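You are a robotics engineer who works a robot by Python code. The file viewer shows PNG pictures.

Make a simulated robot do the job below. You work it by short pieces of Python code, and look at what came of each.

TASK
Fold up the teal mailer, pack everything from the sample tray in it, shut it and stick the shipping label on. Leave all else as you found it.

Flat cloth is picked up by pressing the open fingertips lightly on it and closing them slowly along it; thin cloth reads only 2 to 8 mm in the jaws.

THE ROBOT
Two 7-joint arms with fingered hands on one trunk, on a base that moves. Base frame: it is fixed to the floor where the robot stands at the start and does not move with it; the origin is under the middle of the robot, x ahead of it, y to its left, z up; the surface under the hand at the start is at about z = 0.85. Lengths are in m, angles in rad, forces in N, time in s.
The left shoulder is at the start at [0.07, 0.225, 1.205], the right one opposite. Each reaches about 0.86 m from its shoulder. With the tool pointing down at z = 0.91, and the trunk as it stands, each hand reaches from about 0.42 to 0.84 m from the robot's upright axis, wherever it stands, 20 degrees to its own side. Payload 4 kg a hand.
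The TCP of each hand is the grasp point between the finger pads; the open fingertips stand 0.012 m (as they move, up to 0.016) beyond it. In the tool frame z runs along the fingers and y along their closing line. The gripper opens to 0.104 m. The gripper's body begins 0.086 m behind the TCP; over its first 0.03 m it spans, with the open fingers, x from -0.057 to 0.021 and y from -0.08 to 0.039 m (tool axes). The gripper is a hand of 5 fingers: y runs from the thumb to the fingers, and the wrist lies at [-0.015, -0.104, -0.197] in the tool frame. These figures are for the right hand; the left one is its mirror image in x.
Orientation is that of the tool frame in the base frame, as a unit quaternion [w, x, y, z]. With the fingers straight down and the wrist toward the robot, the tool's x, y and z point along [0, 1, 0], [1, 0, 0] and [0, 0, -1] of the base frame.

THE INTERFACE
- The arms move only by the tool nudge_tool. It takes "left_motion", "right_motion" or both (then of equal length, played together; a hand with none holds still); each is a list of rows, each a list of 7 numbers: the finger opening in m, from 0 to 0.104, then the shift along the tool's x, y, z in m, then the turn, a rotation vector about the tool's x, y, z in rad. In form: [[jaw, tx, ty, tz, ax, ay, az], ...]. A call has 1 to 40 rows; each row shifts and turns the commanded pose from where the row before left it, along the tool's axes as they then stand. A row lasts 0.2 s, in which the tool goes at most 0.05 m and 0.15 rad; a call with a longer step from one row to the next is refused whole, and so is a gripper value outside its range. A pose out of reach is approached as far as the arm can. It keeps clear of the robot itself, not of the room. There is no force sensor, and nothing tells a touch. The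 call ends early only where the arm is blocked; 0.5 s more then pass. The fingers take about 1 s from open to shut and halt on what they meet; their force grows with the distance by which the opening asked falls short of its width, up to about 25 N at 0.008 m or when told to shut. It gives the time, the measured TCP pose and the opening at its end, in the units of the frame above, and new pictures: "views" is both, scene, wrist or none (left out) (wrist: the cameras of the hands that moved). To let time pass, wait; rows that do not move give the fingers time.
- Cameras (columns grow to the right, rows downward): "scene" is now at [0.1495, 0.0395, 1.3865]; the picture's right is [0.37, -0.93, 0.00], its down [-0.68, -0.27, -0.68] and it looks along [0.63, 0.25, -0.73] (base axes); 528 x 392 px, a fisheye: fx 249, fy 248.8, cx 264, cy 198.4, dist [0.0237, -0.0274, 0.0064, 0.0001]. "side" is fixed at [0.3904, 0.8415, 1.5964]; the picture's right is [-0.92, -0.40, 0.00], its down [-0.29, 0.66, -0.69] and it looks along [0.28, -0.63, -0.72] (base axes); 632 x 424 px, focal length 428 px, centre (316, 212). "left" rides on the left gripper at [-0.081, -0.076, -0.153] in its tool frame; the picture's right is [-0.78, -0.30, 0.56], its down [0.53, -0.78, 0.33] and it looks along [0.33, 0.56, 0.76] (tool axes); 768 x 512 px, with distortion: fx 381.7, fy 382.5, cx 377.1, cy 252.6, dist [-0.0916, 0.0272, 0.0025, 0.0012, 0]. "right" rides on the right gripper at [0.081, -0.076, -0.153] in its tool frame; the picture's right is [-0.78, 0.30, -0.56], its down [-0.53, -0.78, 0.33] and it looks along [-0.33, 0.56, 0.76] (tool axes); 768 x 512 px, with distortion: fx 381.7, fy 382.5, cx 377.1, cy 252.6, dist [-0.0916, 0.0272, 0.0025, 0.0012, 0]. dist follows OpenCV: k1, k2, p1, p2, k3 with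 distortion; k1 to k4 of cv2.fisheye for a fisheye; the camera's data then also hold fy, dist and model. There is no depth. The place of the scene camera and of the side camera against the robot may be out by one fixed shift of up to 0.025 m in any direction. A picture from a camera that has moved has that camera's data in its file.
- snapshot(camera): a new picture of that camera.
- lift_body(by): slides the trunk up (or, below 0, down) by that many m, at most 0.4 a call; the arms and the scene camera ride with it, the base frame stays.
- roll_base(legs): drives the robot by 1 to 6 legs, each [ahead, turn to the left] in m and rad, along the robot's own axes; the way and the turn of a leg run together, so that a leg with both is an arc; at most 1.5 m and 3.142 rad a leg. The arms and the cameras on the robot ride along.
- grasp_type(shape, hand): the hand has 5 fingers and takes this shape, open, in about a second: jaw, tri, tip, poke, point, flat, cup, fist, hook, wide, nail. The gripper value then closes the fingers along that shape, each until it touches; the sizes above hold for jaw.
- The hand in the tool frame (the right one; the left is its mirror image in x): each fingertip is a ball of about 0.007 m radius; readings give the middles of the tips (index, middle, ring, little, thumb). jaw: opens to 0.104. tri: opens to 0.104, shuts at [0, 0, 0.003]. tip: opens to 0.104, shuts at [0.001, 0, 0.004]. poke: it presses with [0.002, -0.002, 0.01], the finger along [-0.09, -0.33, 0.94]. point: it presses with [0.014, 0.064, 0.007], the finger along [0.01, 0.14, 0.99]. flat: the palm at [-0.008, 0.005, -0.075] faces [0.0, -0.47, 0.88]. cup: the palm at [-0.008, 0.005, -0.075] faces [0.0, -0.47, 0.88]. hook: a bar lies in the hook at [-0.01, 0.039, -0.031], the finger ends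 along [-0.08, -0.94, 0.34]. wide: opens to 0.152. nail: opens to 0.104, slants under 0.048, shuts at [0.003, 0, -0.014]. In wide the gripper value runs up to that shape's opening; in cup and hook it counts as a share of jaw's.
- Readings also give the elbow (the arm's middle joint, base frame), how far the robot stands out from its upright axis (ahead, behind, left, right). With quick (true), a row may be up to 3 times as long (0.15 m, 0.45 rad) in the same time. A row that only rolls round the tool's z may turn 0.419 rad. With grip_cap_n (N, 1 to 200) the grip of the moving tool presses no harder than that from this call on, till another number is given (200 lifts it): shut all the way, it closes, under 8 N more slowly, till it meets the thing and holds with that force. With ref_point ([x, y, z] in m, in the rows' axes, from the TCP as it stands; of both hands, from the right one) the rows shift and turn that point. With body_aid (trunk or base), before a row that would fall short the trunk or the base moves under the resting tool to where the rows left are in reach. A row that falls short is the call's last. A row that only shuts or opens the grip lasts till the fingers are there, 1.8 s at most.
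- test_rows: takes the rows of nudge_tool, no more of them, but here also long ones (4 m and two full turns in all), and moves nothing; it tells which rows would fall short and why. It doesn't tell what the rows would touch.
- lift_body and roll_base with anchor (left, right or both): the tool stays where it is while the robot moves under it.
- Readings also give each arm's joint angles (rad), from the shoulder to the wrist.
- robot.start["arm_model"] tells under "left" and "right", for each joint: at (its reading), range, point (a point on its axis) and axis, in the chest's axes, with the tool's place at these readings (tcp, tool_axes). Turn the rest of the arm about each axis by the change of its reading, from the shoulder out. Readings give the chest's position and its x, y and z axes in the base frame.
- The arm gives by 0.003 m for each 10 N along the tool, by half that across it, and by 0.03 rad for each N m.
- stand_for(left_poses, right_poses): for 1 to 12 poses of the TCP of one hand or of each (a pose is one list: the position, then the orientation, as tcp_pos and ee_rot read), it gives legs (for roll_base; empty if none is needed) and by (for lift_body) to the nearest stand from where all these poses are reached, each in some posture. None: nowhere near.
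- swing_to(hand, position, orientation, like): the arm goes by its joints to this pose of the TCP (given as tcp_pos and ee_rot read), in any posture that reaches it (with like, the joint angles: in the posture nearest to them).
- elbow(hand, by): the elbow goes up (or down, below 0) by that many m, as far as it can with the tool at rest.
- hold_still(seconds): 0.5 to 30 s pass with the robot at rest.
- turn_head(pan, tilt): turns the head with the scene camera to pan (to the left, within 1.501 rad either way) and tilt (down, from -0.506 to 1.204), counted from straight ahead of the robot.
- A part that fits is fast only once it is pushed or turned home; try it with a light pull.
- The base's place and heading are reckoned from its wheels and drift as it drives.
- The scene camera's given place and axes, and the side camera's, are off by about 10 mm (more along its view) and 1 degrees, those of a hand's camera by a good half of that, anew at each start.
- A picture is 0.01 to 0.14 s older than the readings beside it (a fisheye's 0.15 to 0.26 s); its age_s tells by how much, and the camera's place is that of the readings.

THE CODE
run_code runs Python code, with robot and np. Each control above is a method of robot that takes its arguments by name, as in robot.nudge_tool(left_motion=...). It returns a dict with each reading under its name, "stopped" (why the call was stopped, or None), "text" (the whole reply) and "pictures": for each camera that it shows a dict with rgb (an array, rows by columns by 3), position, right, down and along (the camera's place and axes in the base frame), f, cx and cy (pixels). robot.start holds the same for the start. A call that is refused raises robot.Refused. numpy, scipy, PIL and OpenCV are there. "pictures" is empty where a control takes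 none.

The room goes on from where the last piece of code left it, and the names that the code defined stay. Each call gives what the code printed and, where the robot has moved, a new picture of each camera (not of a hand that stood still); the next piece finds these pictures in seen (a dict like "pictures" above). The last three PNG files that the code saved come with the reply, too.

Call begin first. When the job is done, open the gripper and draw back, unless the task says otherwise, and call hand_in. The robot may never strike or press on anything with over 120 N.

Request:
begin()

```text
The code runs in /workdir/runs/start0.
t: 0.0
left_tcp_pos: [0.5007, 0.3497, 1.064]
left_ee_rot: [-0.001, 0.707, 0.708, 0.0]
left_opening: 0.1037
left_shape: jaw
left_fingertips: [[-0.0062, 0.0571, 0.003], [0.0105, 0.0585, 0.0039], [0.0276, 0.0602, 0.0], [0.0434, 0.0573, -0.0191], [-0.0002, -0.0586, 0.0018]]
left_joint angles: [0.648, 1.049, -0.206, 2.079, 1.019, -1.66, 0.539]
left_elbow: [0.1841, 0.5073, 1.0865]
right_tcp_pos: [0.6056, -0.0699, 1.0917]
right_ee_rot: [0.0, 0.707, 0.707, 0.0]
right_opening: 0.1035
right_shape: jaw
right_fingertips: [[0.0056, 0.0581, 0.0032], [-0.0111, 0.0584, 0.0038], [-0.0279, 0.0583, -0.0002], [-0.0433, 0.0569, -0.0188], [-0.0004, -0.0585, 0.0011]]
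right_joint angles: [1.459, 0.435, -1.162, 1.66, -2.241, 1.651, -2.087]
right_elbow: [0.3768, -0.3457, 1.1789]
trunk travel left (down, up): [-0.7, 0.24]
robot x, y, heading: [-0.0013, -0.0007, 0.001]
stands out: [0.683, 0.27, 0.59, 0.421]
chest position: [0.0006, 0.0004, 1.2055]
chest axes: [[1.0, 0.0, -0.0002], [0.0, 1.0, -0.0001], [0.0002, 0.0001, 1.0]]
head pan, tilt: [0.377, 0.824]
at 0 s; pictures: scene, right, left, side
```

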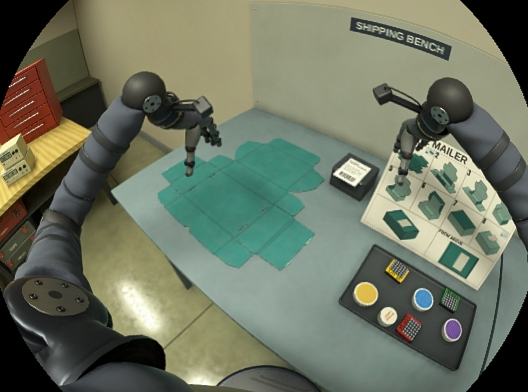

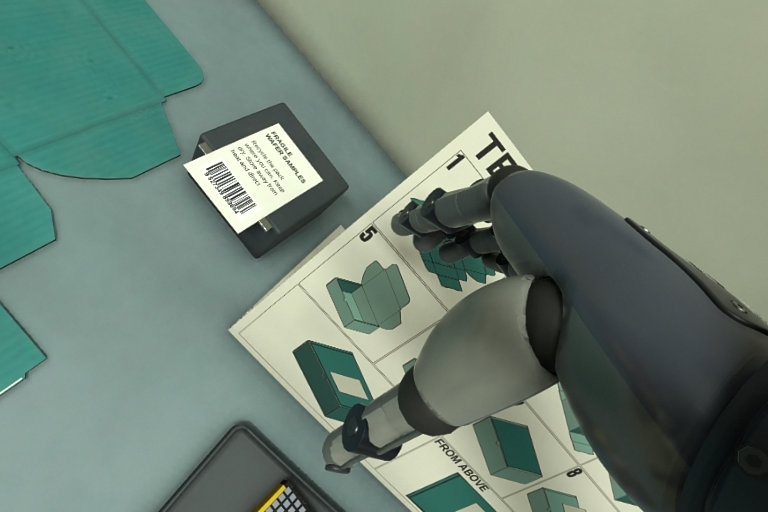

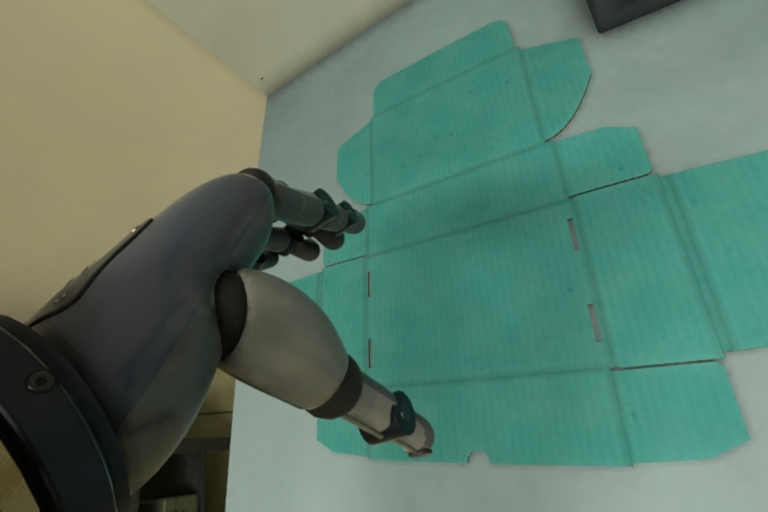

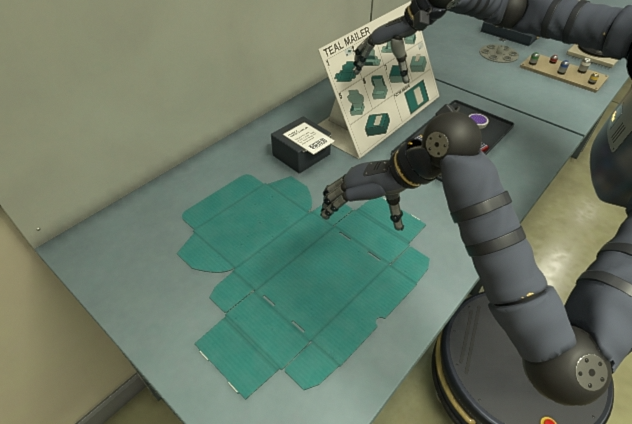

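```python
import numpy as np, cv2, json, time
from PIL import Image
print(robot.start.keys())
for k,v in robot.start['pictures'].items():
    print(k,{a:(b if a!='rgb' else b.shape) for a,b in v.items()})
print(json.dumps(robot.start['arm_model'],default=str))
def save(p,name,scale=2,crop=None):
    im=p['rgb'] if isinstance(p,dict) else p
    if crop: im=im[crop[1]:crop[3],crop[0]:crop[2]]
    im=cv2.resize(im,None,fx=scale,fy=scale,interpolation=cv2.INTER_CUBIC)
    Image.fromarray(im).save(name)
P=robot.start['pictures']
save(P['scene'],'a.png',3)
save(P['side'],'b.png',2.5)
save(P['right'],'c.png',2)
```

```text
dict_keys(['stopped', 'text', 't', 'left_tcp_pos', 'left_ee_rot', 'left_opening', 'left_shape', 'left_fingertips', 'left_joint angles', 'left_elbow', 'right_tcp_pos', 'right_ee_rot', 'right_opening', 'right_shape', 'right_fingertips', 'right_joint angles', 'right_elbow', 'trunk travel left (down, up)', 'robot x, y, heading', 'stands out', 'chest position', 'chest axes', 'head pan, tilt', 'pictures', 'arm_model'])
scene {'position': array([0.1495, 0.0395, 1.3865]), 'right': array([ 0.368 , -0.9298,  0.    ]), 'down': array([-0.682 , -0.27  , -0.6797]), 'along': array([ 0.632 ,  0.2501, -0.7335]), 'f': 249.0, 'cx': 264.0, 'cy': 198.4, 'fy': 248.8, 'dist': array([ 0.0237, -0.0274,  0.0064,  0.0001]), 'model': 'fisheye', 'age_s': 0.23, 'rgb': (392, 528, 3)}
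right {'position': array([0.5302, 0.0112, 1.2438]), 'right': array([ 0.2985, -0.7756,  0.5563]), 'down': array([-0.7758, -0.5366, -0.3319]), 'along': array([ 0.5559, -0.3325, -0.7618]), 'f': 381.7, 'cx': 377.1, 'cy': 252.6, 'fy': 382.5, 'dist': array([-0.0916,  0.0272,  0.0025,  0.0012,  0.    ]), 'model': 'radial', 'age_s': 0.019, 'rgb': (512, 768, 3)}
left {'position': array([0.4237, 0.2688, 1.2164]), 'right': array([-0.2939, -0.7766, -0.5572]), 'down': array([-0.7776,  0.5333, -0.3332]), 'along': array([ 0.556 ,  0.3354, -0.7606]), 'f': 381.7, 'cx': 377.1, 'cy': 252.6, 'fy': 382.5, 'dist': array([-0.0916,  0.0272,  0.0025,  0.0012,  0.    ]), 'model': 'radial', 'age_s': 0.02, 'rgb': (512, 768, 3)}
side {'position': array([0.3904, 0.8415, 1.5964]), 'right': array([-0.9161, -0.4011,  0.    ]), 'down': array([-0.2901,  0.6627, -0.6904]), 'along': array([ 0.2769, -0.6324, -0.7235]), 'f': 428.3, 'cx': 316.0, 'cy': 212.0, 'age_s': 0.096, 'rgb': (424, 632, 3)}
{"left": {"at": [0.64787, 1.04842, -0.20647, 2.07869, 1.01997, -1.66033, 0.53861], "range": [[-1.15192, 2.96706], [-0.40143, 2.56563], [-2.56563, 2.56563], [0.03491, 2.51327], [-2.86234, 2.86234], [-2.00713, 2.00713], [-3.00197, 3.00197]], "point": [[0.0698, 0.1549, 0.0001], [0.0698, 0.2249, 0.0001], [0.0996, 0.3107, -0.0393], [0.1869, 0.5088, -0.1221], [0.2632, 0.4723, -0.0666], [0.3958, 0.3646, 0.0569], [0.4289, 0.3646, 0.013]], "axis": [[0.0, -1.0, -0.0001], [0.7972, -0.0001, 0.6037], [-0.3012, -0.8667, 0.3977], [0.3486, -0.4883, -0.8], [-0.629, 0.5109, -0.5859], [-0.4096, -0.8584, -0.3088], [-0.6019, -0.0001, 0.7986]], "slides": [false, false, false, false, false, false, false], "tcp": [0.5003, 0.3496, -0.1403], "tool_axes": [[-0.0001, 1.0, 0.0001], [1.0, 0.0001, 0.0001], [0.0001, 0.0001, -1.0]]}, "right": {"at": [1.45927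, 0.43441, -1.16152, 1.66051, -2.24013, 1.65056, -2.08776], "range": [[-1.15192, 2.96706], [-0.40143, 2.56563], [-2.56563, 2.56563], [0.03491, 2.51327], [-2.86234, 2.86234], [-2.00713, 2.00713], [-3.00197, 3.00197]], "point": [[0.0698, -0.1551, 0.0001], [0.0698, -0.2251, 0.0001], [0.159, -0.2668, -0.0099], [0.3758, -0.3474, -0.0262], [0.4288, -0.2683, 0.0082], [0.5016, -0.0856, 0.0841], [0.5347, -0.0856, 0.0402]], "axis": [[0.0, -1.0, -0.0001], [-0.1112, 0.0001, -0.9938], [0.9015, -0.4208, -0.1009], [-0.0644, -0.3611, 0.9303], [0.3454, 0.8665, 0.3603], [-0.6942, 0.4943, -0.5232], [0.6019, 0.0001, -0.7986]], "slides": [false, false, false, false, false, false, false], "tcp": [0.6061, -0.0706, -0.1131], "tool_axes": [[0.0, 1.0, 0.0001], [1.0, 0.0, 0.0001], [0.0001, 0.0001, -1.0]]}}
at 0 s; pictures: a.png, b.png, c.png
```

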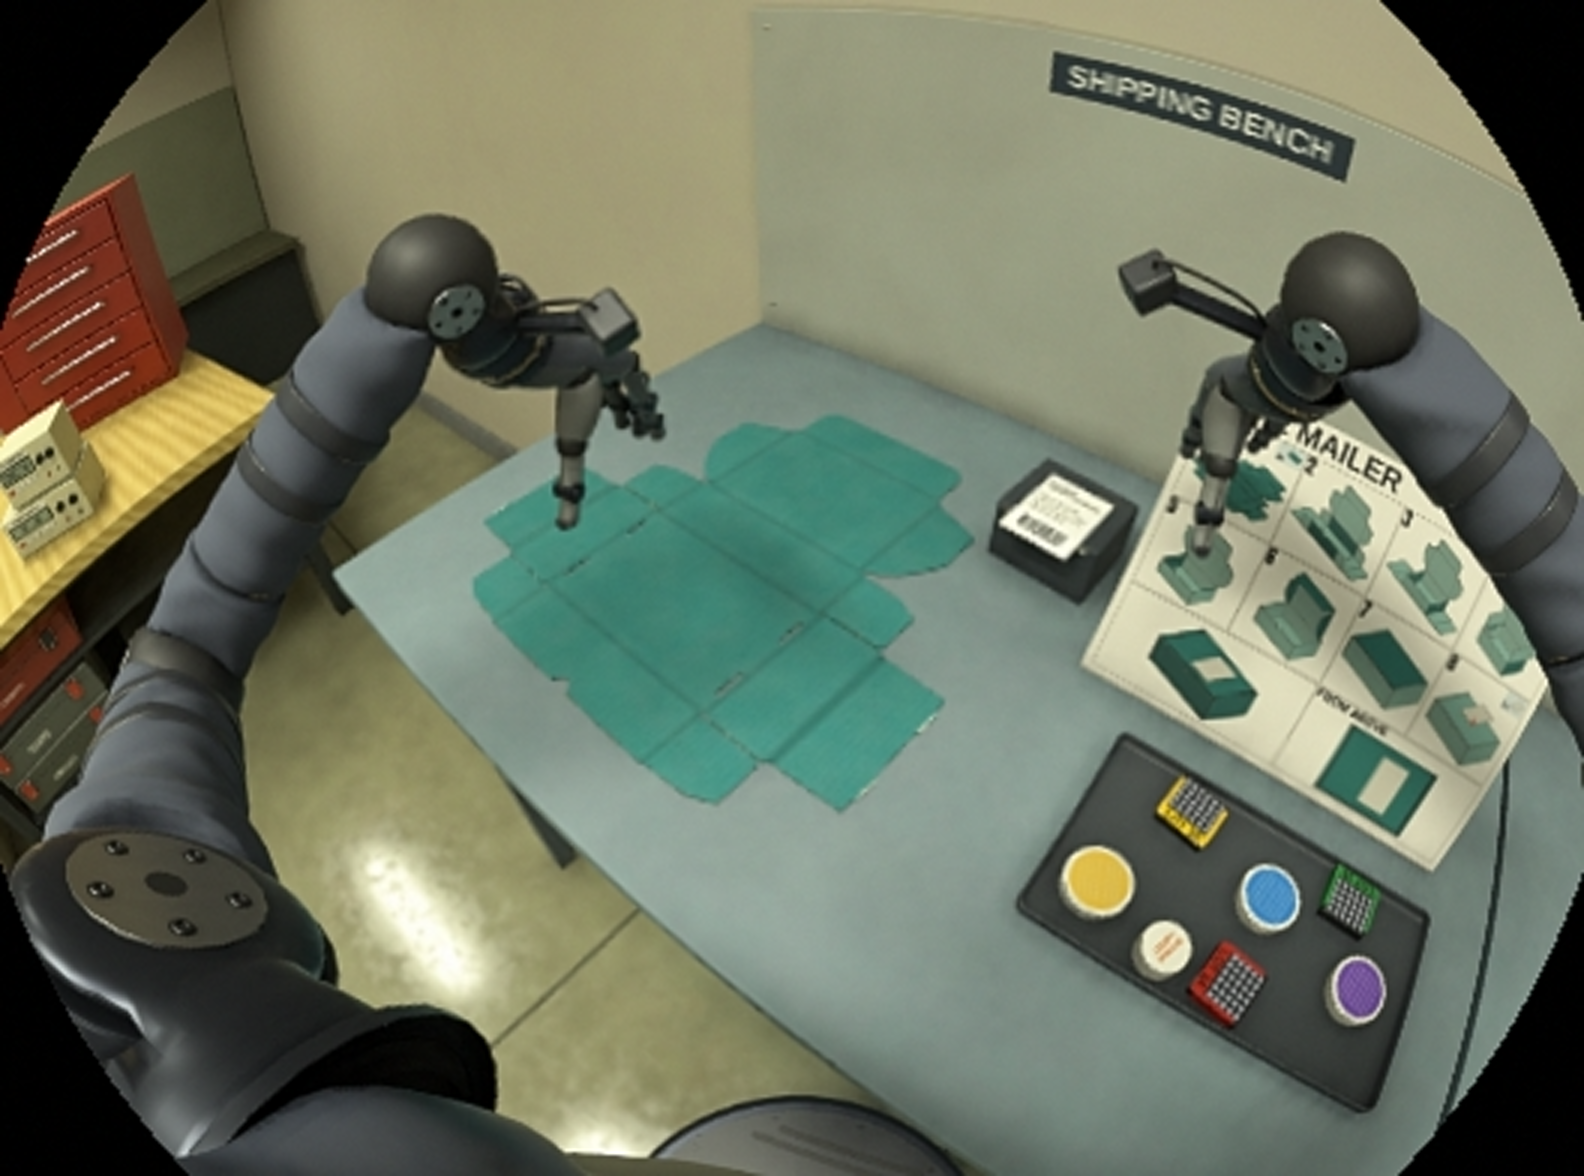

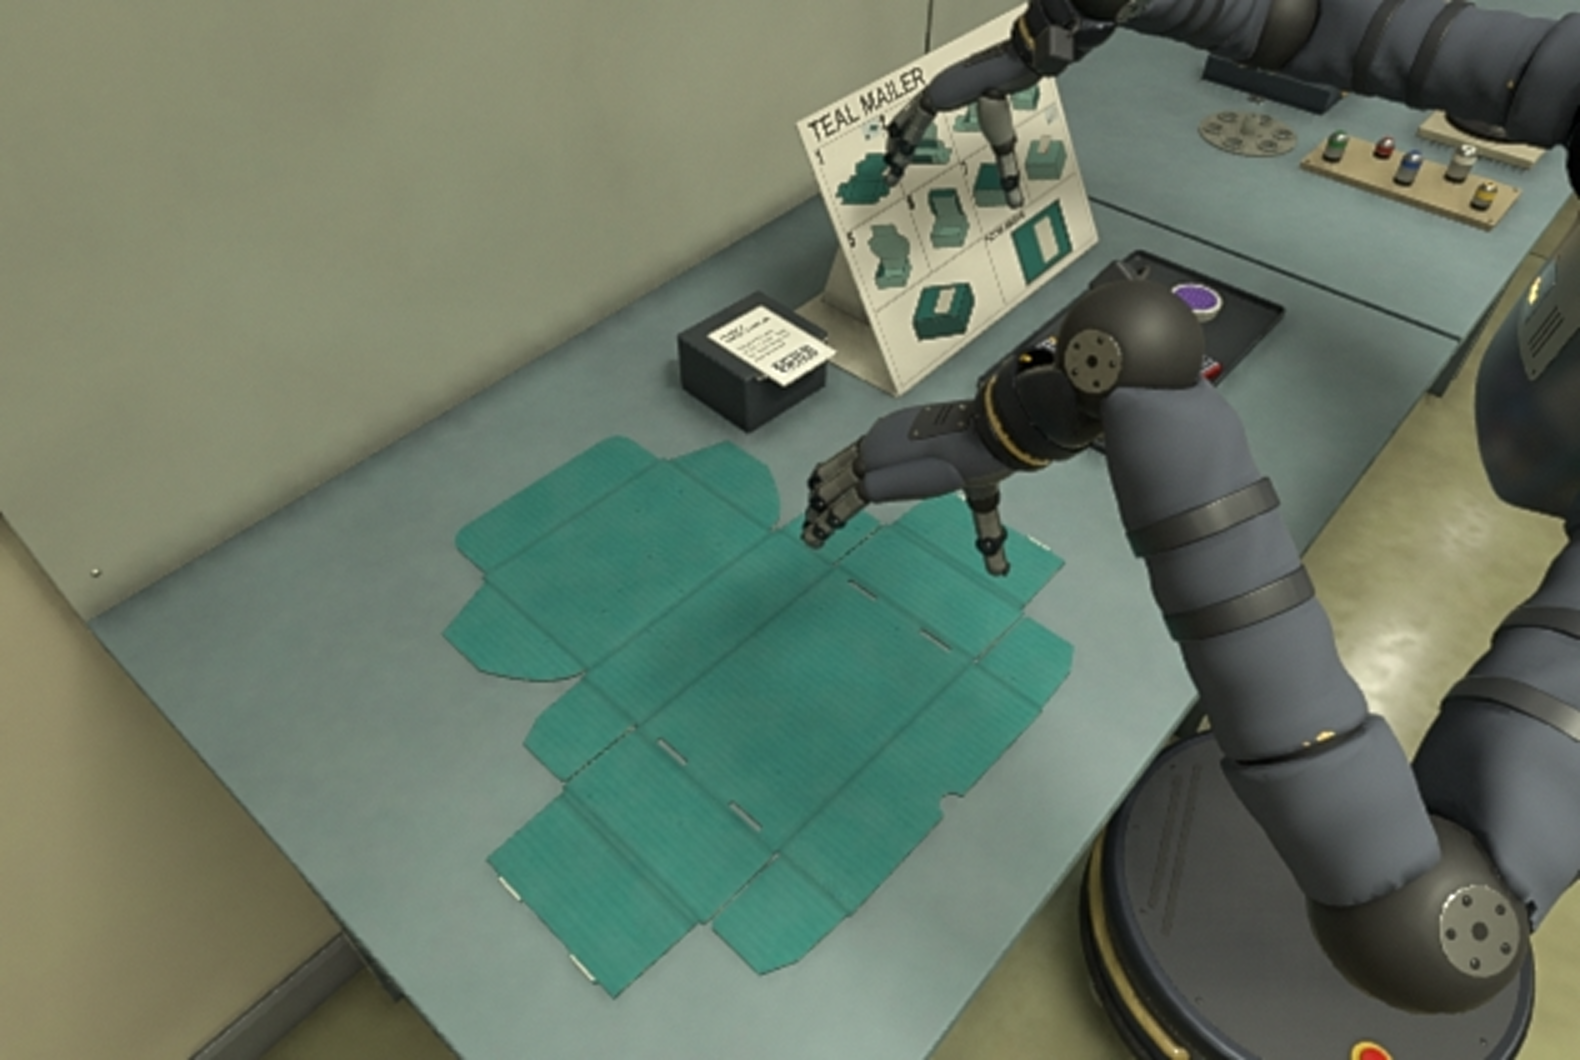

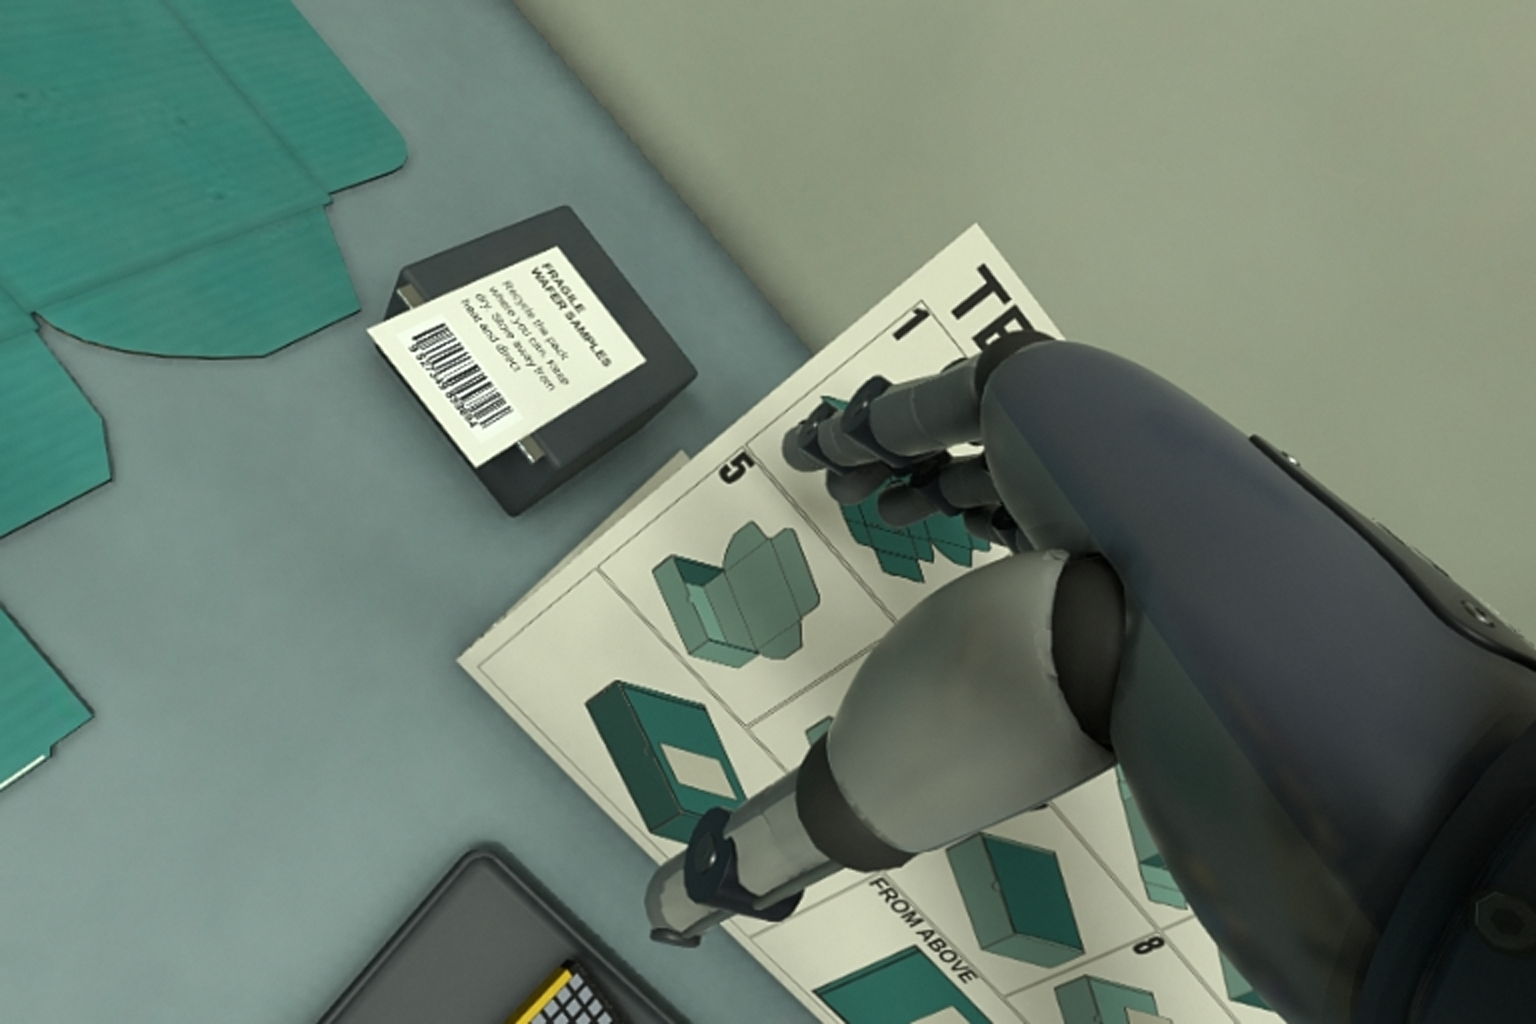

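```python
lib = r'''
import numpy as np, cv2, json, time
from PIL import Image, ImageDraw
from scipy.spatial.transform import Rotation as Rot, Slerp
np.set_printoptions(precision=4, suppress=True, linewidth=160)
def q2R(q): return Rot.from_quat([q[1],q[2],q[3],q[0]]).as_matrix()
def R2q(R):
    x,y,z,w=Rot.from_matrix(R).as_quat(); return [float(w),float(x),float(y),float(z)]
def unit(v): v=np.array(v,float); return v/np.linalg.norm(v)
def Rx(a): return Rot.from_euler('x',a,degrees=True).as_matrix()
def Ry(a): return Rot.from_euler('y',a,degrees=True).as_matrix()
def Rz(a): return Rot.from_euler('z',a,degrees=True).as_matrix()
RD=np.array([[0,1,0],[1,0,0],[0,0,-1.]])
def save(p,name,scale=2,crop=None):
    im=p['rgb'] if isinstance(p,dict) else p
    if crop: im=im[crop[1]:crop[3],crop[0]:crop[2]]
    im=cv2.resize(np.ascontiguousarray(im),None,fx=scale,fy=scale,interpolation=cv2.INTER_CUBIC)
    Image.fromarray(im).save(name)
def camR(p): return np.array([p['right'],p['down'],p['along']],float)
def proj(p,X):
    X=np.atleast_2d(np.array(X,float))
    c=(X-np.array(p['position']))@camR(p).T
    z=np.maximum(c[:,2],1e-6)
    x=c[:,0]/z; y=c[:,1]/z
    fx=p['f']; fy=p.get('fy',fx)
    m=p.get('model')
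    if m=='fisheye':
        r=np.hypot(c[:,0],c[:,1])+1e-12; th=np.arctan2(r,c[:,2]); k=p['dist']
        td=th*(1+k[0]*th**2+k[1]*th**4+k[2]*th**6+k[3]*th**8)
        x=c[:,0]/r*td; y=c[:,1]/r*td
    elif m=='radial':
        k1,k2,p1,p2,k3=p['dist']; r2=np.minimum(x*x+y*y,4)
        d=1+k1*r2+k2*r2*r2+k3*r2**3
        x,y=x*d+2*p1*x*y+p2*(r2+2*x*x), y*d+p1*(r2+2*y*y)+2*p2*x*y
    return np.stack([fx*x+p['cx'],fy*y+p['cy']],1)
def ray(p,uv):
    uv=np.array(uv,float).reshape(-1,1,2)
    K=np.array([[p['f'],0,p['cx']],[0,p.get('fy',p['f']),p['cy']],[0,0,1]])
    m=p.get('model')
    if m=='fisheye': n=cv2.fisheye.undistortPoints(uv,K,np.array(p['dist'],float))
    elif m=='radial': n=cv2.undistortPointsIter(uv,K,np.array(p['dist'],float),None,None,(cv2.TERM_CRITERIA_COUNT,50,0))
    else: n=cv2.undistortPoints(uv,K,None)
    n=n.reshape(-1,2)
    d=np.c_[n,np.ones(len(n))]@camR(p)
    return d/np.linalg.norm(d,axis=1,keepdims=True)
def onz(p,uv,z):
    d=ray(p,uv); o=np.array(p['position'])
    return o+d*((z-o[2])/d[:,2])[:,None]
def tri(*obs):
    A=np.zeros((3,3)); b=np.zeros(3); L=[]
    for p,uv in obs:
        d=ray(p,uv)[0]; o=np.array(p['position']); M=np.eye(3)-np.outer(d,d); A+=M; b+=M@o; L.append((M,o))
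    X=np.linalg.solve(A,b)
    return X,[round(float(np.linalg.norm(M@(X-o))),4) for M,o in L]
def ortho(p,x0,x1,y0,y1,z,res=0.0005,grid=0.05):
    # picture: up = +x, left = +y
    xs=np.arange(x1,x0,-res); ys=np.arange(y1,y0,-res)
    Xg,Yg=np.meshgrid(xs,ys,indexing='ij')
    uv=proj(p,np.stack([Xg.ravel(),Yg.ravel(),np.full(Xg.size,z)],1)).astype(np.float32)
    im=cv2.remap(p['rgb'],uv[:,0].reshape(Xg.shape),uv[:,1].reshape(Xg.shape),cv2.INTER_CUBIC)
    im=np.ascontiguousarray(im)
    if grid:
        ov=im.copy()
        for x in np.arange(np.ceil(x0/grid)*grid,x1,grid):
            r=int(round((x1-x)/res)); cv2.line(ov,(0,r),(im.shape[1],r),(255,255,0),1); cv2.putText(im,'%.2f'%x,(2,r-2),0,0.45,(255,0,0),1); cv2.putText(ov,'%.2f'%x,(2,r-2),0,0.45,(255,0,0),1)
        for y in np.arange(np.ceil(y0/grid)*grid,y1,grid):
            c=int(round((y1-y)/res)); cv2.line(ov,(c,0),(c,im.shape[0]),(255,255,0),1); cv2.putText(im,'%.2f'%y,(c+2,12),0,0.45,(255,0,0),1); cv2.putText(ov,'%.2f'%y,(c+2,12),0,0.45,(255,0,0),1)
        im=cv2.addWeighted(im,0.7,ov,0.3,0)
    return im
'''
open('lib.py','w').write(lib); exec(lib)
P=robot.start['pictures']
for n,k in zip('abc',['left','side','scene']):
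    save(ortho(P[k],0.3,0.95,-0.05,0.8,0.85,0.0007),n+'.png',1)
```

```text
at 0 s; pictures: a.png, b.png, c.png
```

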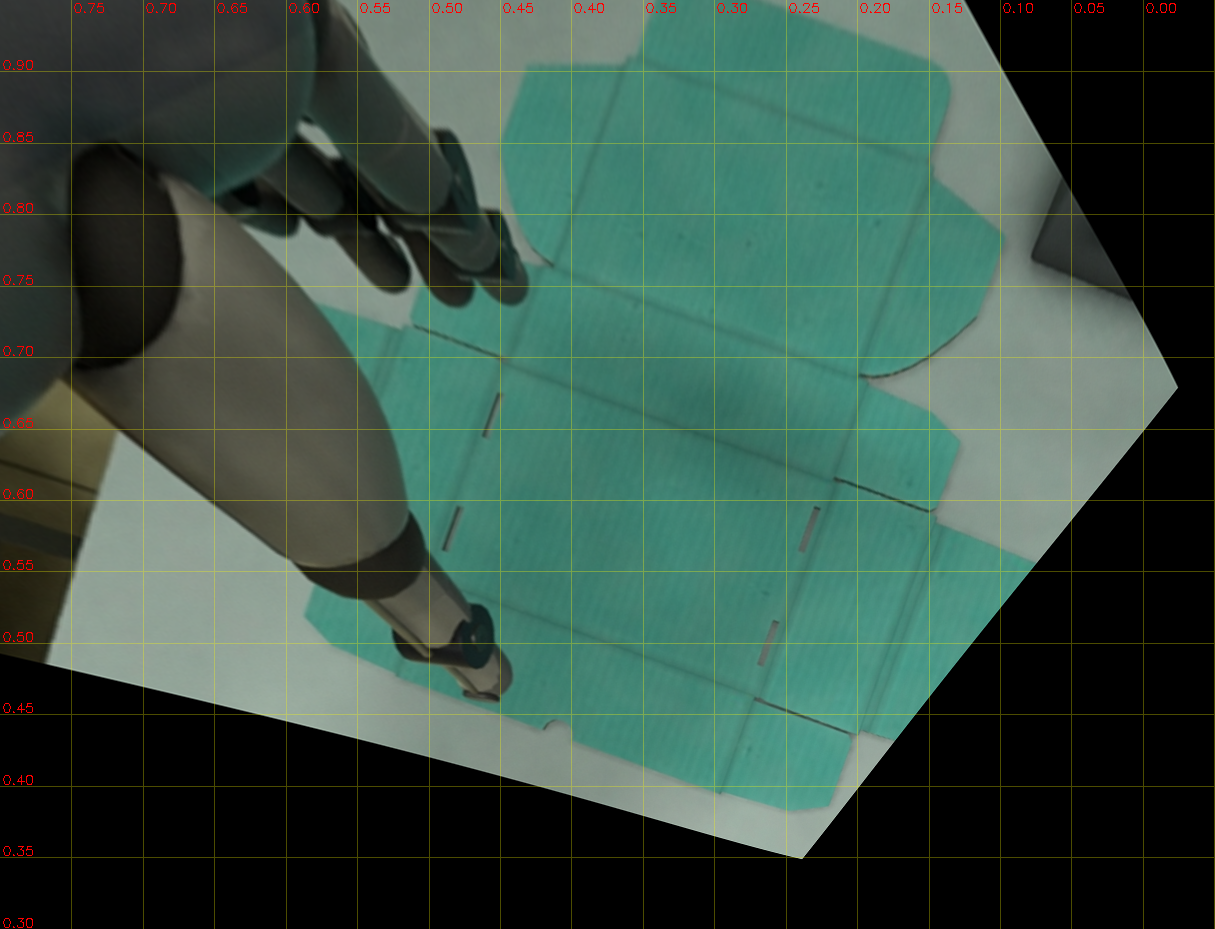

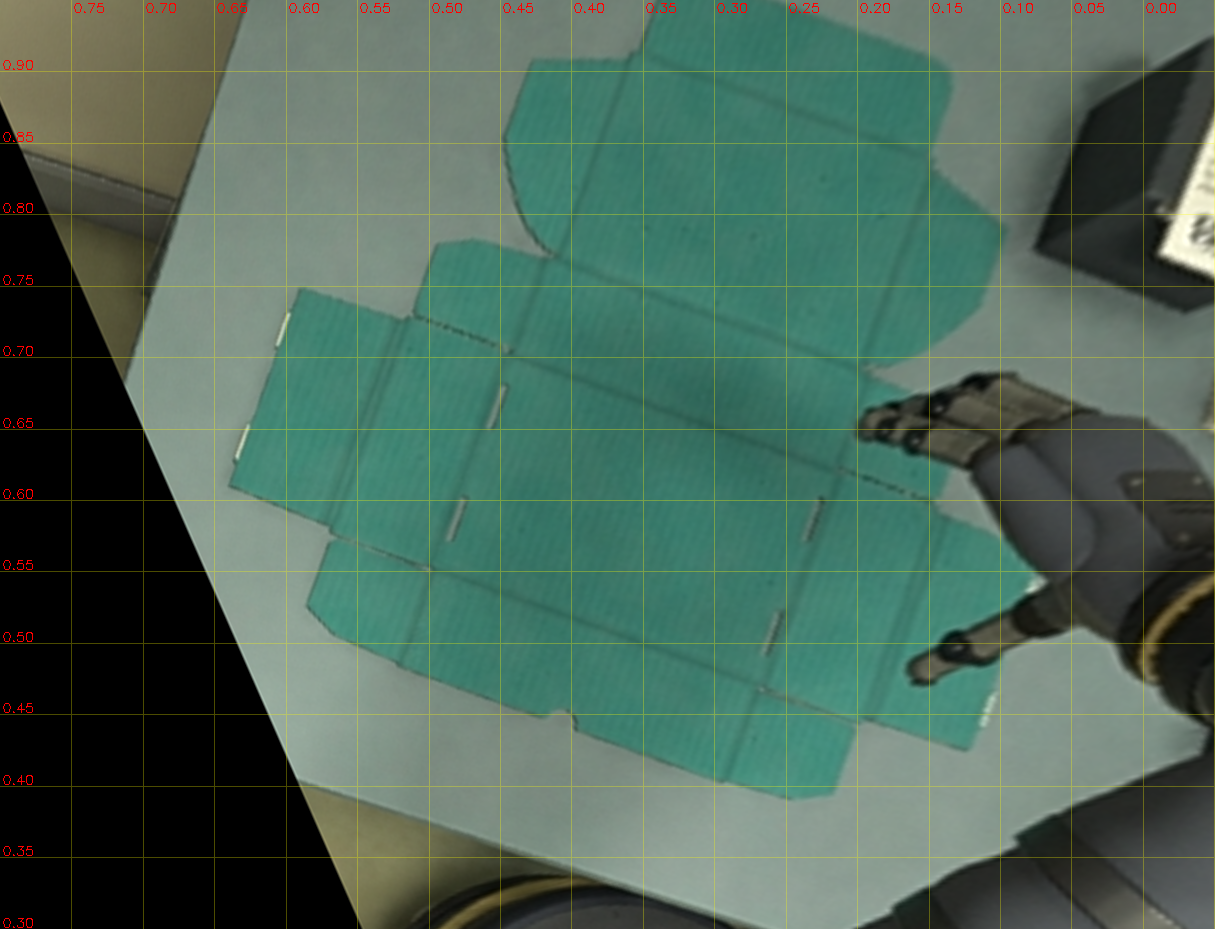

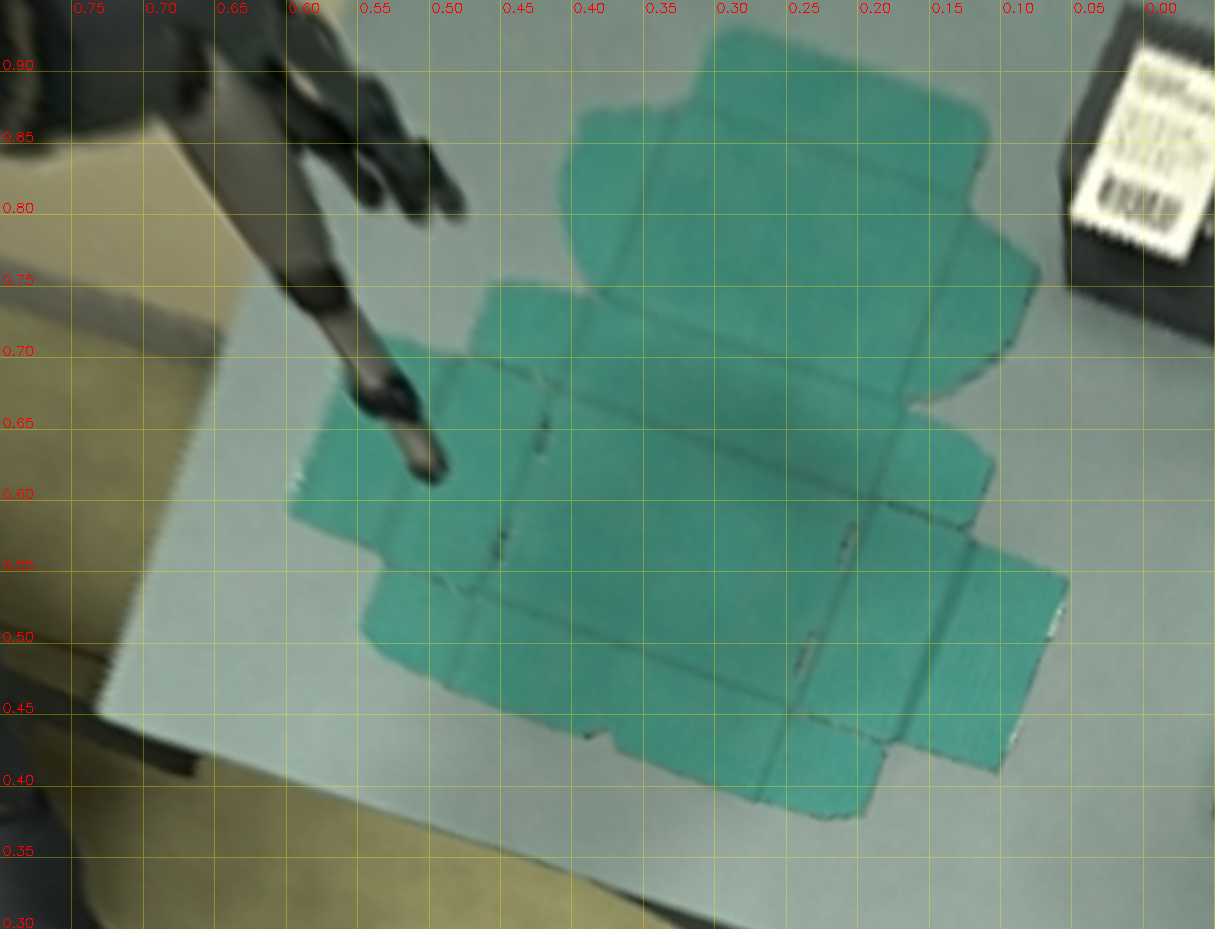

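```python
lib2 = r'''
S={}; CMD={}
def upd(r):
    for k,v in r.items():
        if k not in('pictures','text'): S[k]=v
    if r.get('stopped'): print('STOPPED:',r['stopped'])
    return r
def meas(h): return np.array(S[h+'_tcp_pos'],float), q2R(S[h+'_ee_rot'])
def sync(h=None):
    for hh in ([h] if h else ['left','right']):
        p,R=meas(hh); j=CMD[hh][2] if hh in CMD else 0.104
        CMD[hh]=[p,R,j]
def interp(a,b,n):
    rv=Rot.from_matrix(a[1].T@b[1]).as_rotvec()
    return [[a[0]+(b[0]-a[0])*t, a[1]@Rot.from_rotvec(rv*t).as_matrix(), a[2]+(b[2]-a[2])*t] for t in np.arange(1,n+1)/n]
def nsteps(a,b,v,w):
    return max(1,int(np.ceil(max(np.linalg.norm(b[0]-a[0])/v, Rot.from_matrix(a[1].T@b[1]).magnitude()/w)-1e-9)))
def torows(a,poses):
    rows=[]
    for b in poses:
        rows.append([float(b[2])]+[float(x) for x in a[1].T@(b[0]-a[0])]+[float(x) for x in Rot.from_matrix(a[1].T@b[1]).as_rotvec()]); a=b
    return rows
def fill(prev,w):
    w=list(w)+[None]*(3-len(w))
    return [prev[0] if w[0] is None else np.array(w[0],float), prev[1] if w[1] is None else np.array(w[1],float), prev[2] if w[2] is None else w[2]]
def plan(L=None,R=None,v=0.03,w=0.12):
    W={h:x for h,x in(('left',L),('right',R)) if x is not None}
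    n=max(len(x) for x in W.values()); cur={h:CMD[h] for h in W}; out={h:[] for h in W}
    for i in range(n):
        tg={h:(fill(cur[h],W[h][i]) if i<len(W[h]) and W[h][i] is not None else cur[h]) for h in W}
        k=max(nsteps(cur[h],tg[h],v,w) for h in W)
        for h in W: out[h]+=interp(cur[h],tg[h],k); cur[h]=tg[h]
    return out
def err(h):
    p,R=meas(h); return p-CMD[h][0], np.degrees(Rot.from_matrix(R@CMD[h][1].T).as_rotvec())
def report(hs=('left','right')):
    for h in hs:
        e,a=err(h); print(h,'pos',meas(h)[0],'err mm',np.round(e*1000,1),'deg',np.round(a,1),'open',S[h+'_opening'])
def go(L=None,R=None,v=0.03,w=0.12,quiet=False,**kw):
    out=plan(L,R,v,w); n=len(next(iter(out.values())))
    for i in range(0,n,40):
        args={h+'_motion':torows(CMD[h],out[h][i:i+40]) for h in out}
        r=upd(robot.nudge_tool(**args,**kw))
        for h in out: CMD[h]=out[h][i:i+40][-1]
        if r.get('stopped'):
            print(r['text'][:600]); report(list(out)); 
            for h in out: sync(h)
            raise RuntimeError('stopped')
    if not quiet: report(list(out))
    return r
def test(L=None,R=None):
    W={h:x for h,x in(('left',L),('right',R)) if x is not None}; args={}
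    for h in W:
        cur=CMD[h]; ps=[]
        for x in W[h]: cur=fill(cur,x); ps.append(cur)
        args[h+'_motion']=torows(CMD[h],ps)
    r=robot.test_rows(**args); return r['text']
def snap(c): return robot.snapshot(camera=c)['pictures'][c]
'''
open('lib2.py','w').write(lib2); exec(lib2)
upd(robot.start); sync()
print('card BL',tri((P['side'],(358,157)),(P['right'],(229,330))), tri((P['scene'],(361,221.7)),(P['side'],(358,157)),(P['right'],(229,330))))
print('card TL',tri((P['side'],(318.8,49.6)),(P['right'],(488,112))))
print('card BR',tri((P['scene'],(476.7,290)),(P['side'],(438.8,96.4))))
print('tray',onz(P['scene'],[(375,245),(340,302),(456,370),(476,305)],0.86))
print('label',tri((P['side'],(314,154.4)),(P['right'],(183.5,165))),tri((P['side'],(334,141.5)),(P['right'],(238.5,233))),tri((P['side'],(303,122)),(P['right'],(323,181))),tri((P['side'],(283,134)),(P['right'],(278.5,123.5))))
print('table',onz(P['scene'],[(112,191),(255,108),(300,360)],0.85),onz(P['side'],[(36,248),(185,423),(369,423),(585,135),(440,80)],0.85))
print(test(R=[([0.45,-0.3,1.15],RD)]))
```

```text
card BL (array([ 0.6423, -0.0387,  0.8565]), [0.009, 0.009]) (array([ 0.6456, -0.056 ,  0.8379]), [0.0139, 0.0122, 0.0159])
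card TL (array([ 0.7904, -0.089 ,  1.1121]), [0.0004, 0.0004])
card BR (array([ 0.5234, -0.4923,  0.8225]), [0.0005, 0.0005])
tray [[ 0.5552 -0.1131  0.86  ]
 [ 0.3738 -0.053   0.86  ]
 [ 0.2659 -0.388   0.86  ]
 [ 0.4503 -0.4504  0.86  ]]
label (array([0.7268, 0.0771, 0.9241]), [0.0044, 0.0044]) (array([0.7016, 0.0046, 0.9208]), [0.0052, 0.0052]) (array([ 0.8111, -0.0402,  0.9207]), [0.0056, 0.0056]) (array([0.8355, 0.0335, 0.9243]), [0.0042, 0.0042])
table [[ 0.451   0.7232  0.85  ]
 [ 1.1384  0.4766  0.85  ]
 [ 0.225  -0.0088  0.85  ]] [[ 1.2035  0.5412  0.85  ]
 [ 0.6811  0.7129  0.85  ]
 [ 0.4049  0.592   0.85  ]
 [ 0.0837 -0.4081  0.85  ]
 [ 0.5381 -0.5509  0.85  ]]
every row is in reach
right fingertips at the last pose, as now bent (base frame): [[0.509, -0.295, 1.147], [0.51, -0.312, 1.146], [0.51, -0.329, 1.15], [0.508, -0.344, 1.169], [0.392, -0.301, 1.148]]
at 0 s; pictures: scene, side
```

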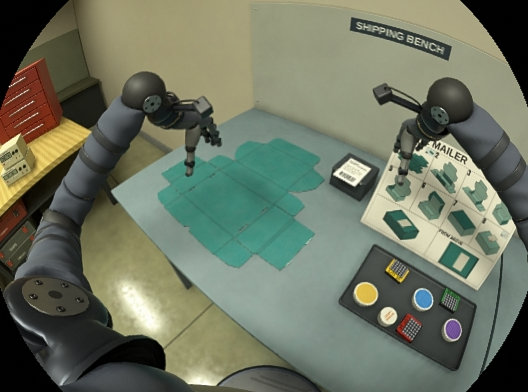

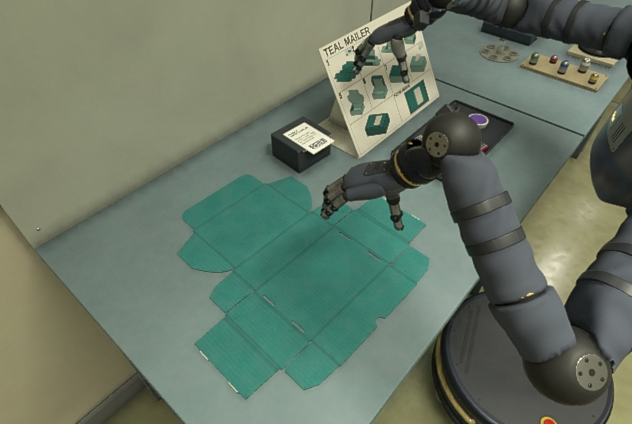

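```python
go(R=[([0.5,-0.1,1.1],RD),([0.45,-0.33,1.06],RD)])
p=snap('right'); save(p,'a.png',2)
s=snap('scene'); save(s,'b.png',3)
```

```text
right pos [ 0.4492 -0.3301  1.0594] err mm [-0.8 -0.1 -0.6] deg [-0.1  0.1  0. ] open 0.1035
at 3 s; pictures: scene, right, side, a.png, b.png
```

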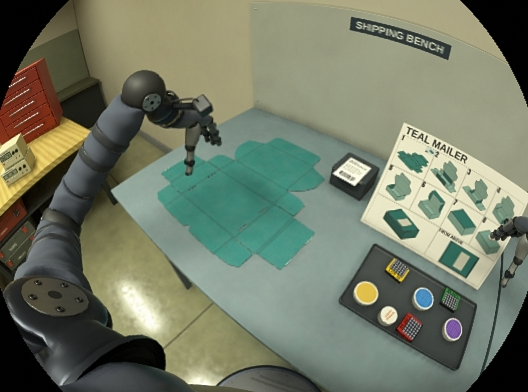

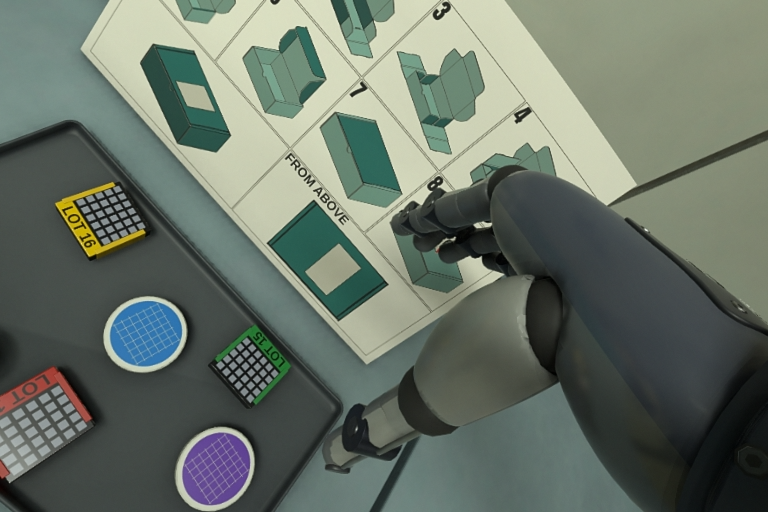

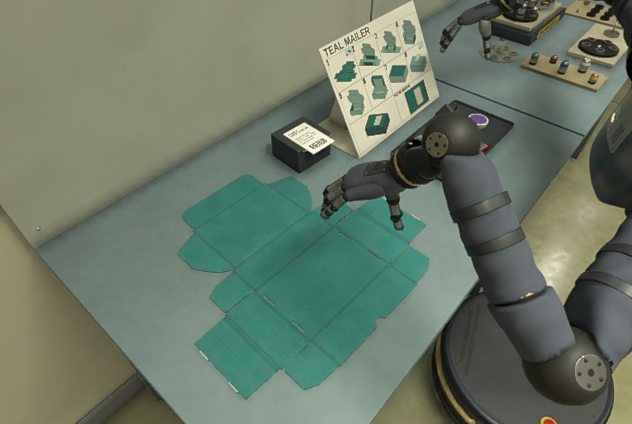

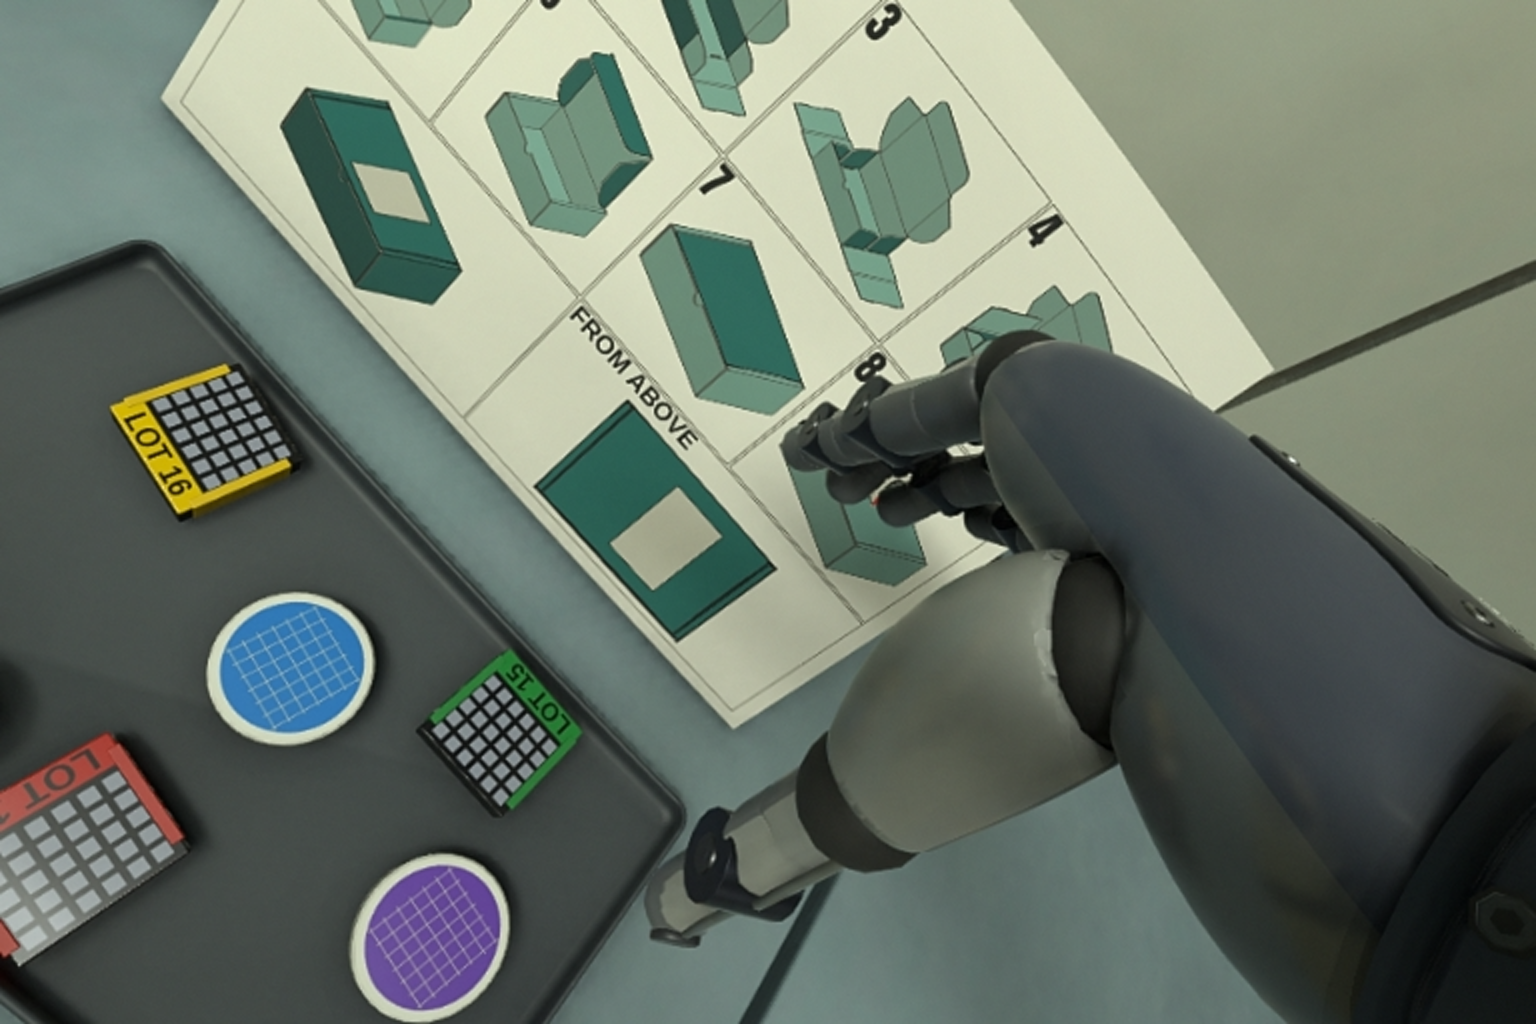

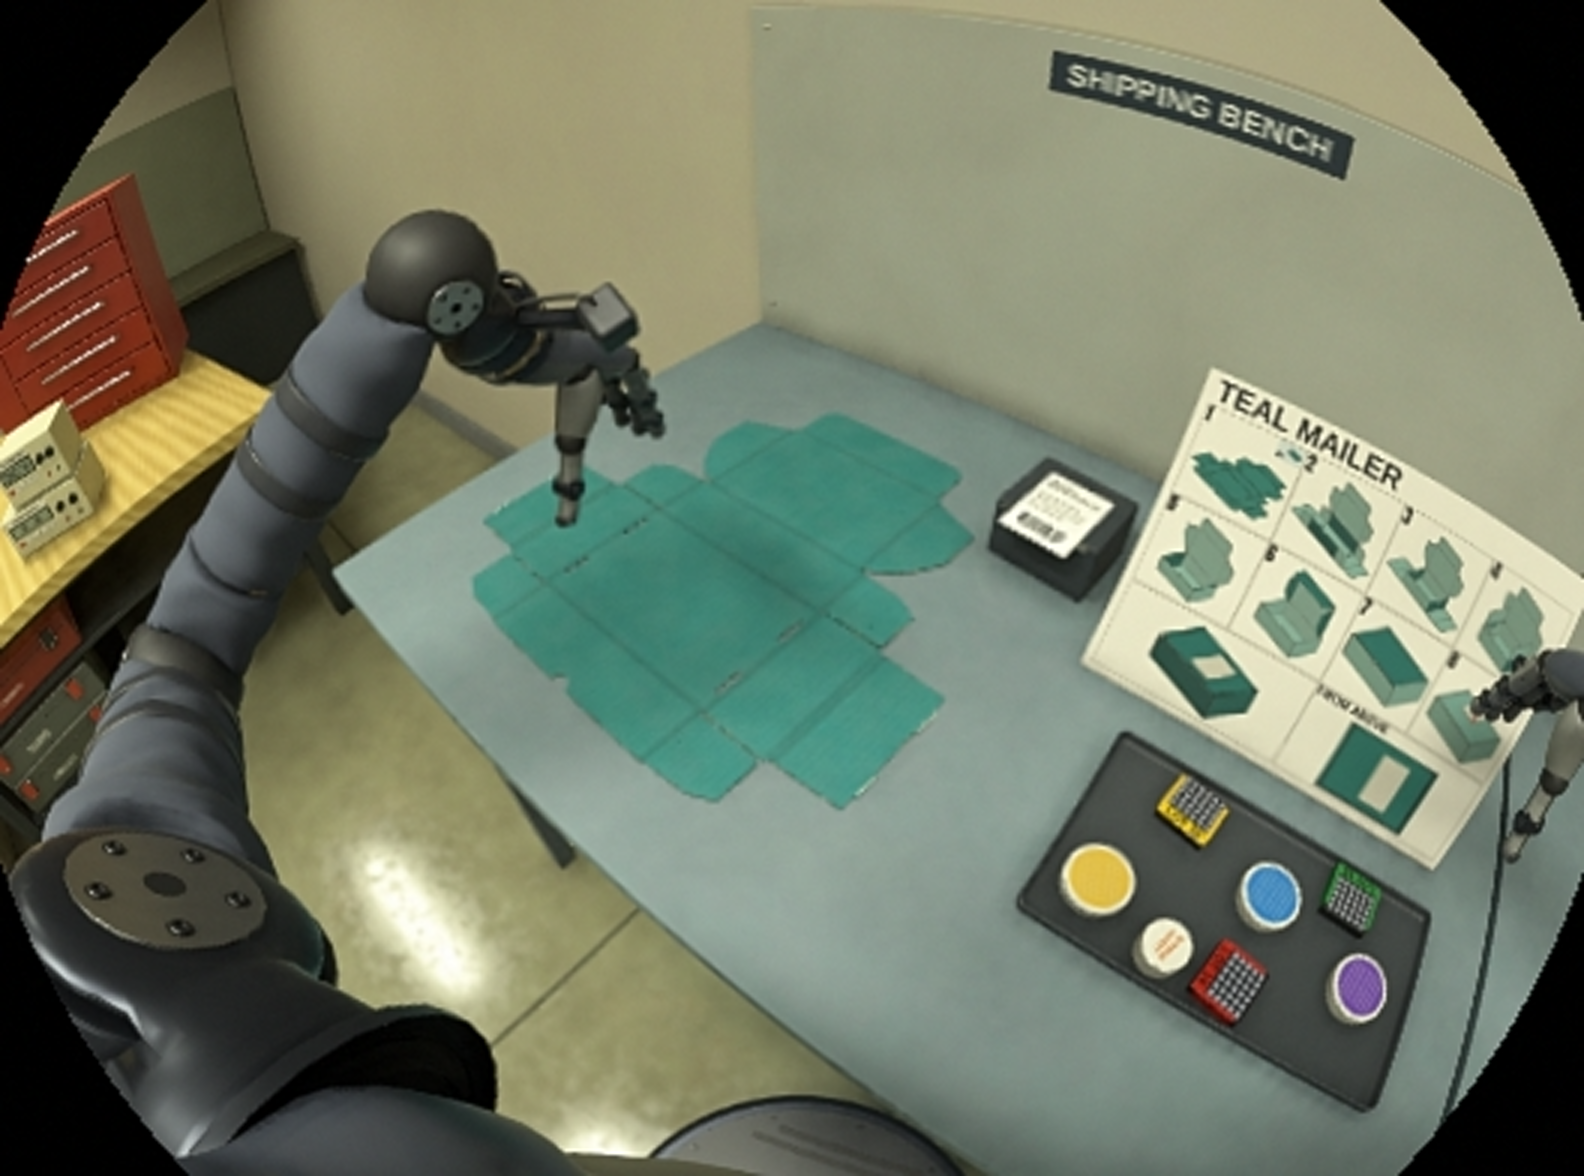

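```python
p_tray1=p
Rc=Ry(-25)@RD
go(R=[([0.52,-0.25,1.09],Rc)])
c1=snap('right')
go(R=[([0.48,-0.46,1.08],Rc)])
c2=snap('right')
def planeview(p,o,ex,ey,W,H,res):
    xs=np.arange(0,W,res); ys=np.arange(0,H,res)
    Yg,Xg=np.meshgrid(ys,xs,indexing='ij')
    pts=np.array(o)+Xg.ravel()[:,None]*np.array(ex)+Yg.ravel()[:,None]*np.array(ey)
    uv=proj(p,pts).astype(np.float32)
    return cv2.remap(p['rgb'],uv[:,0].reshape(Xg.shape),uv[:,1].reshape(Xg.shape),cv2.INTER_CUBIC)
TL=np.array([0.79,-0.089,1.112]); BL=np.array([0.642,-0.04,0.853]); ex=unit([-0.31,-0.95,0]); ey=unit(BL-TL)
save(planeview(c1,TL-0.01*ex-0.01*ey,ex,ey,0.47,0.33,0.0003),'a.png',1)
save(planeview(c2,TL-0.01*ex-0.01*ey,ex,ey,0.47,0.33,0.0003),'b.png',1)
```

```text
right pos [ 0.5223 -0.2509  1.0904] err mm [ 2.3 -0.9  0.4] deg [-0.1  0.1 -0. ] open 0.1035
right pos [ 0.4804 -0.4609  1.0819] err mm [ 0.4 -0.9  1.9] deg [-0.1  0.1 -0. ] open 0.1035
at 7 s; pictures: scene, right, side, a.png, b.png
```

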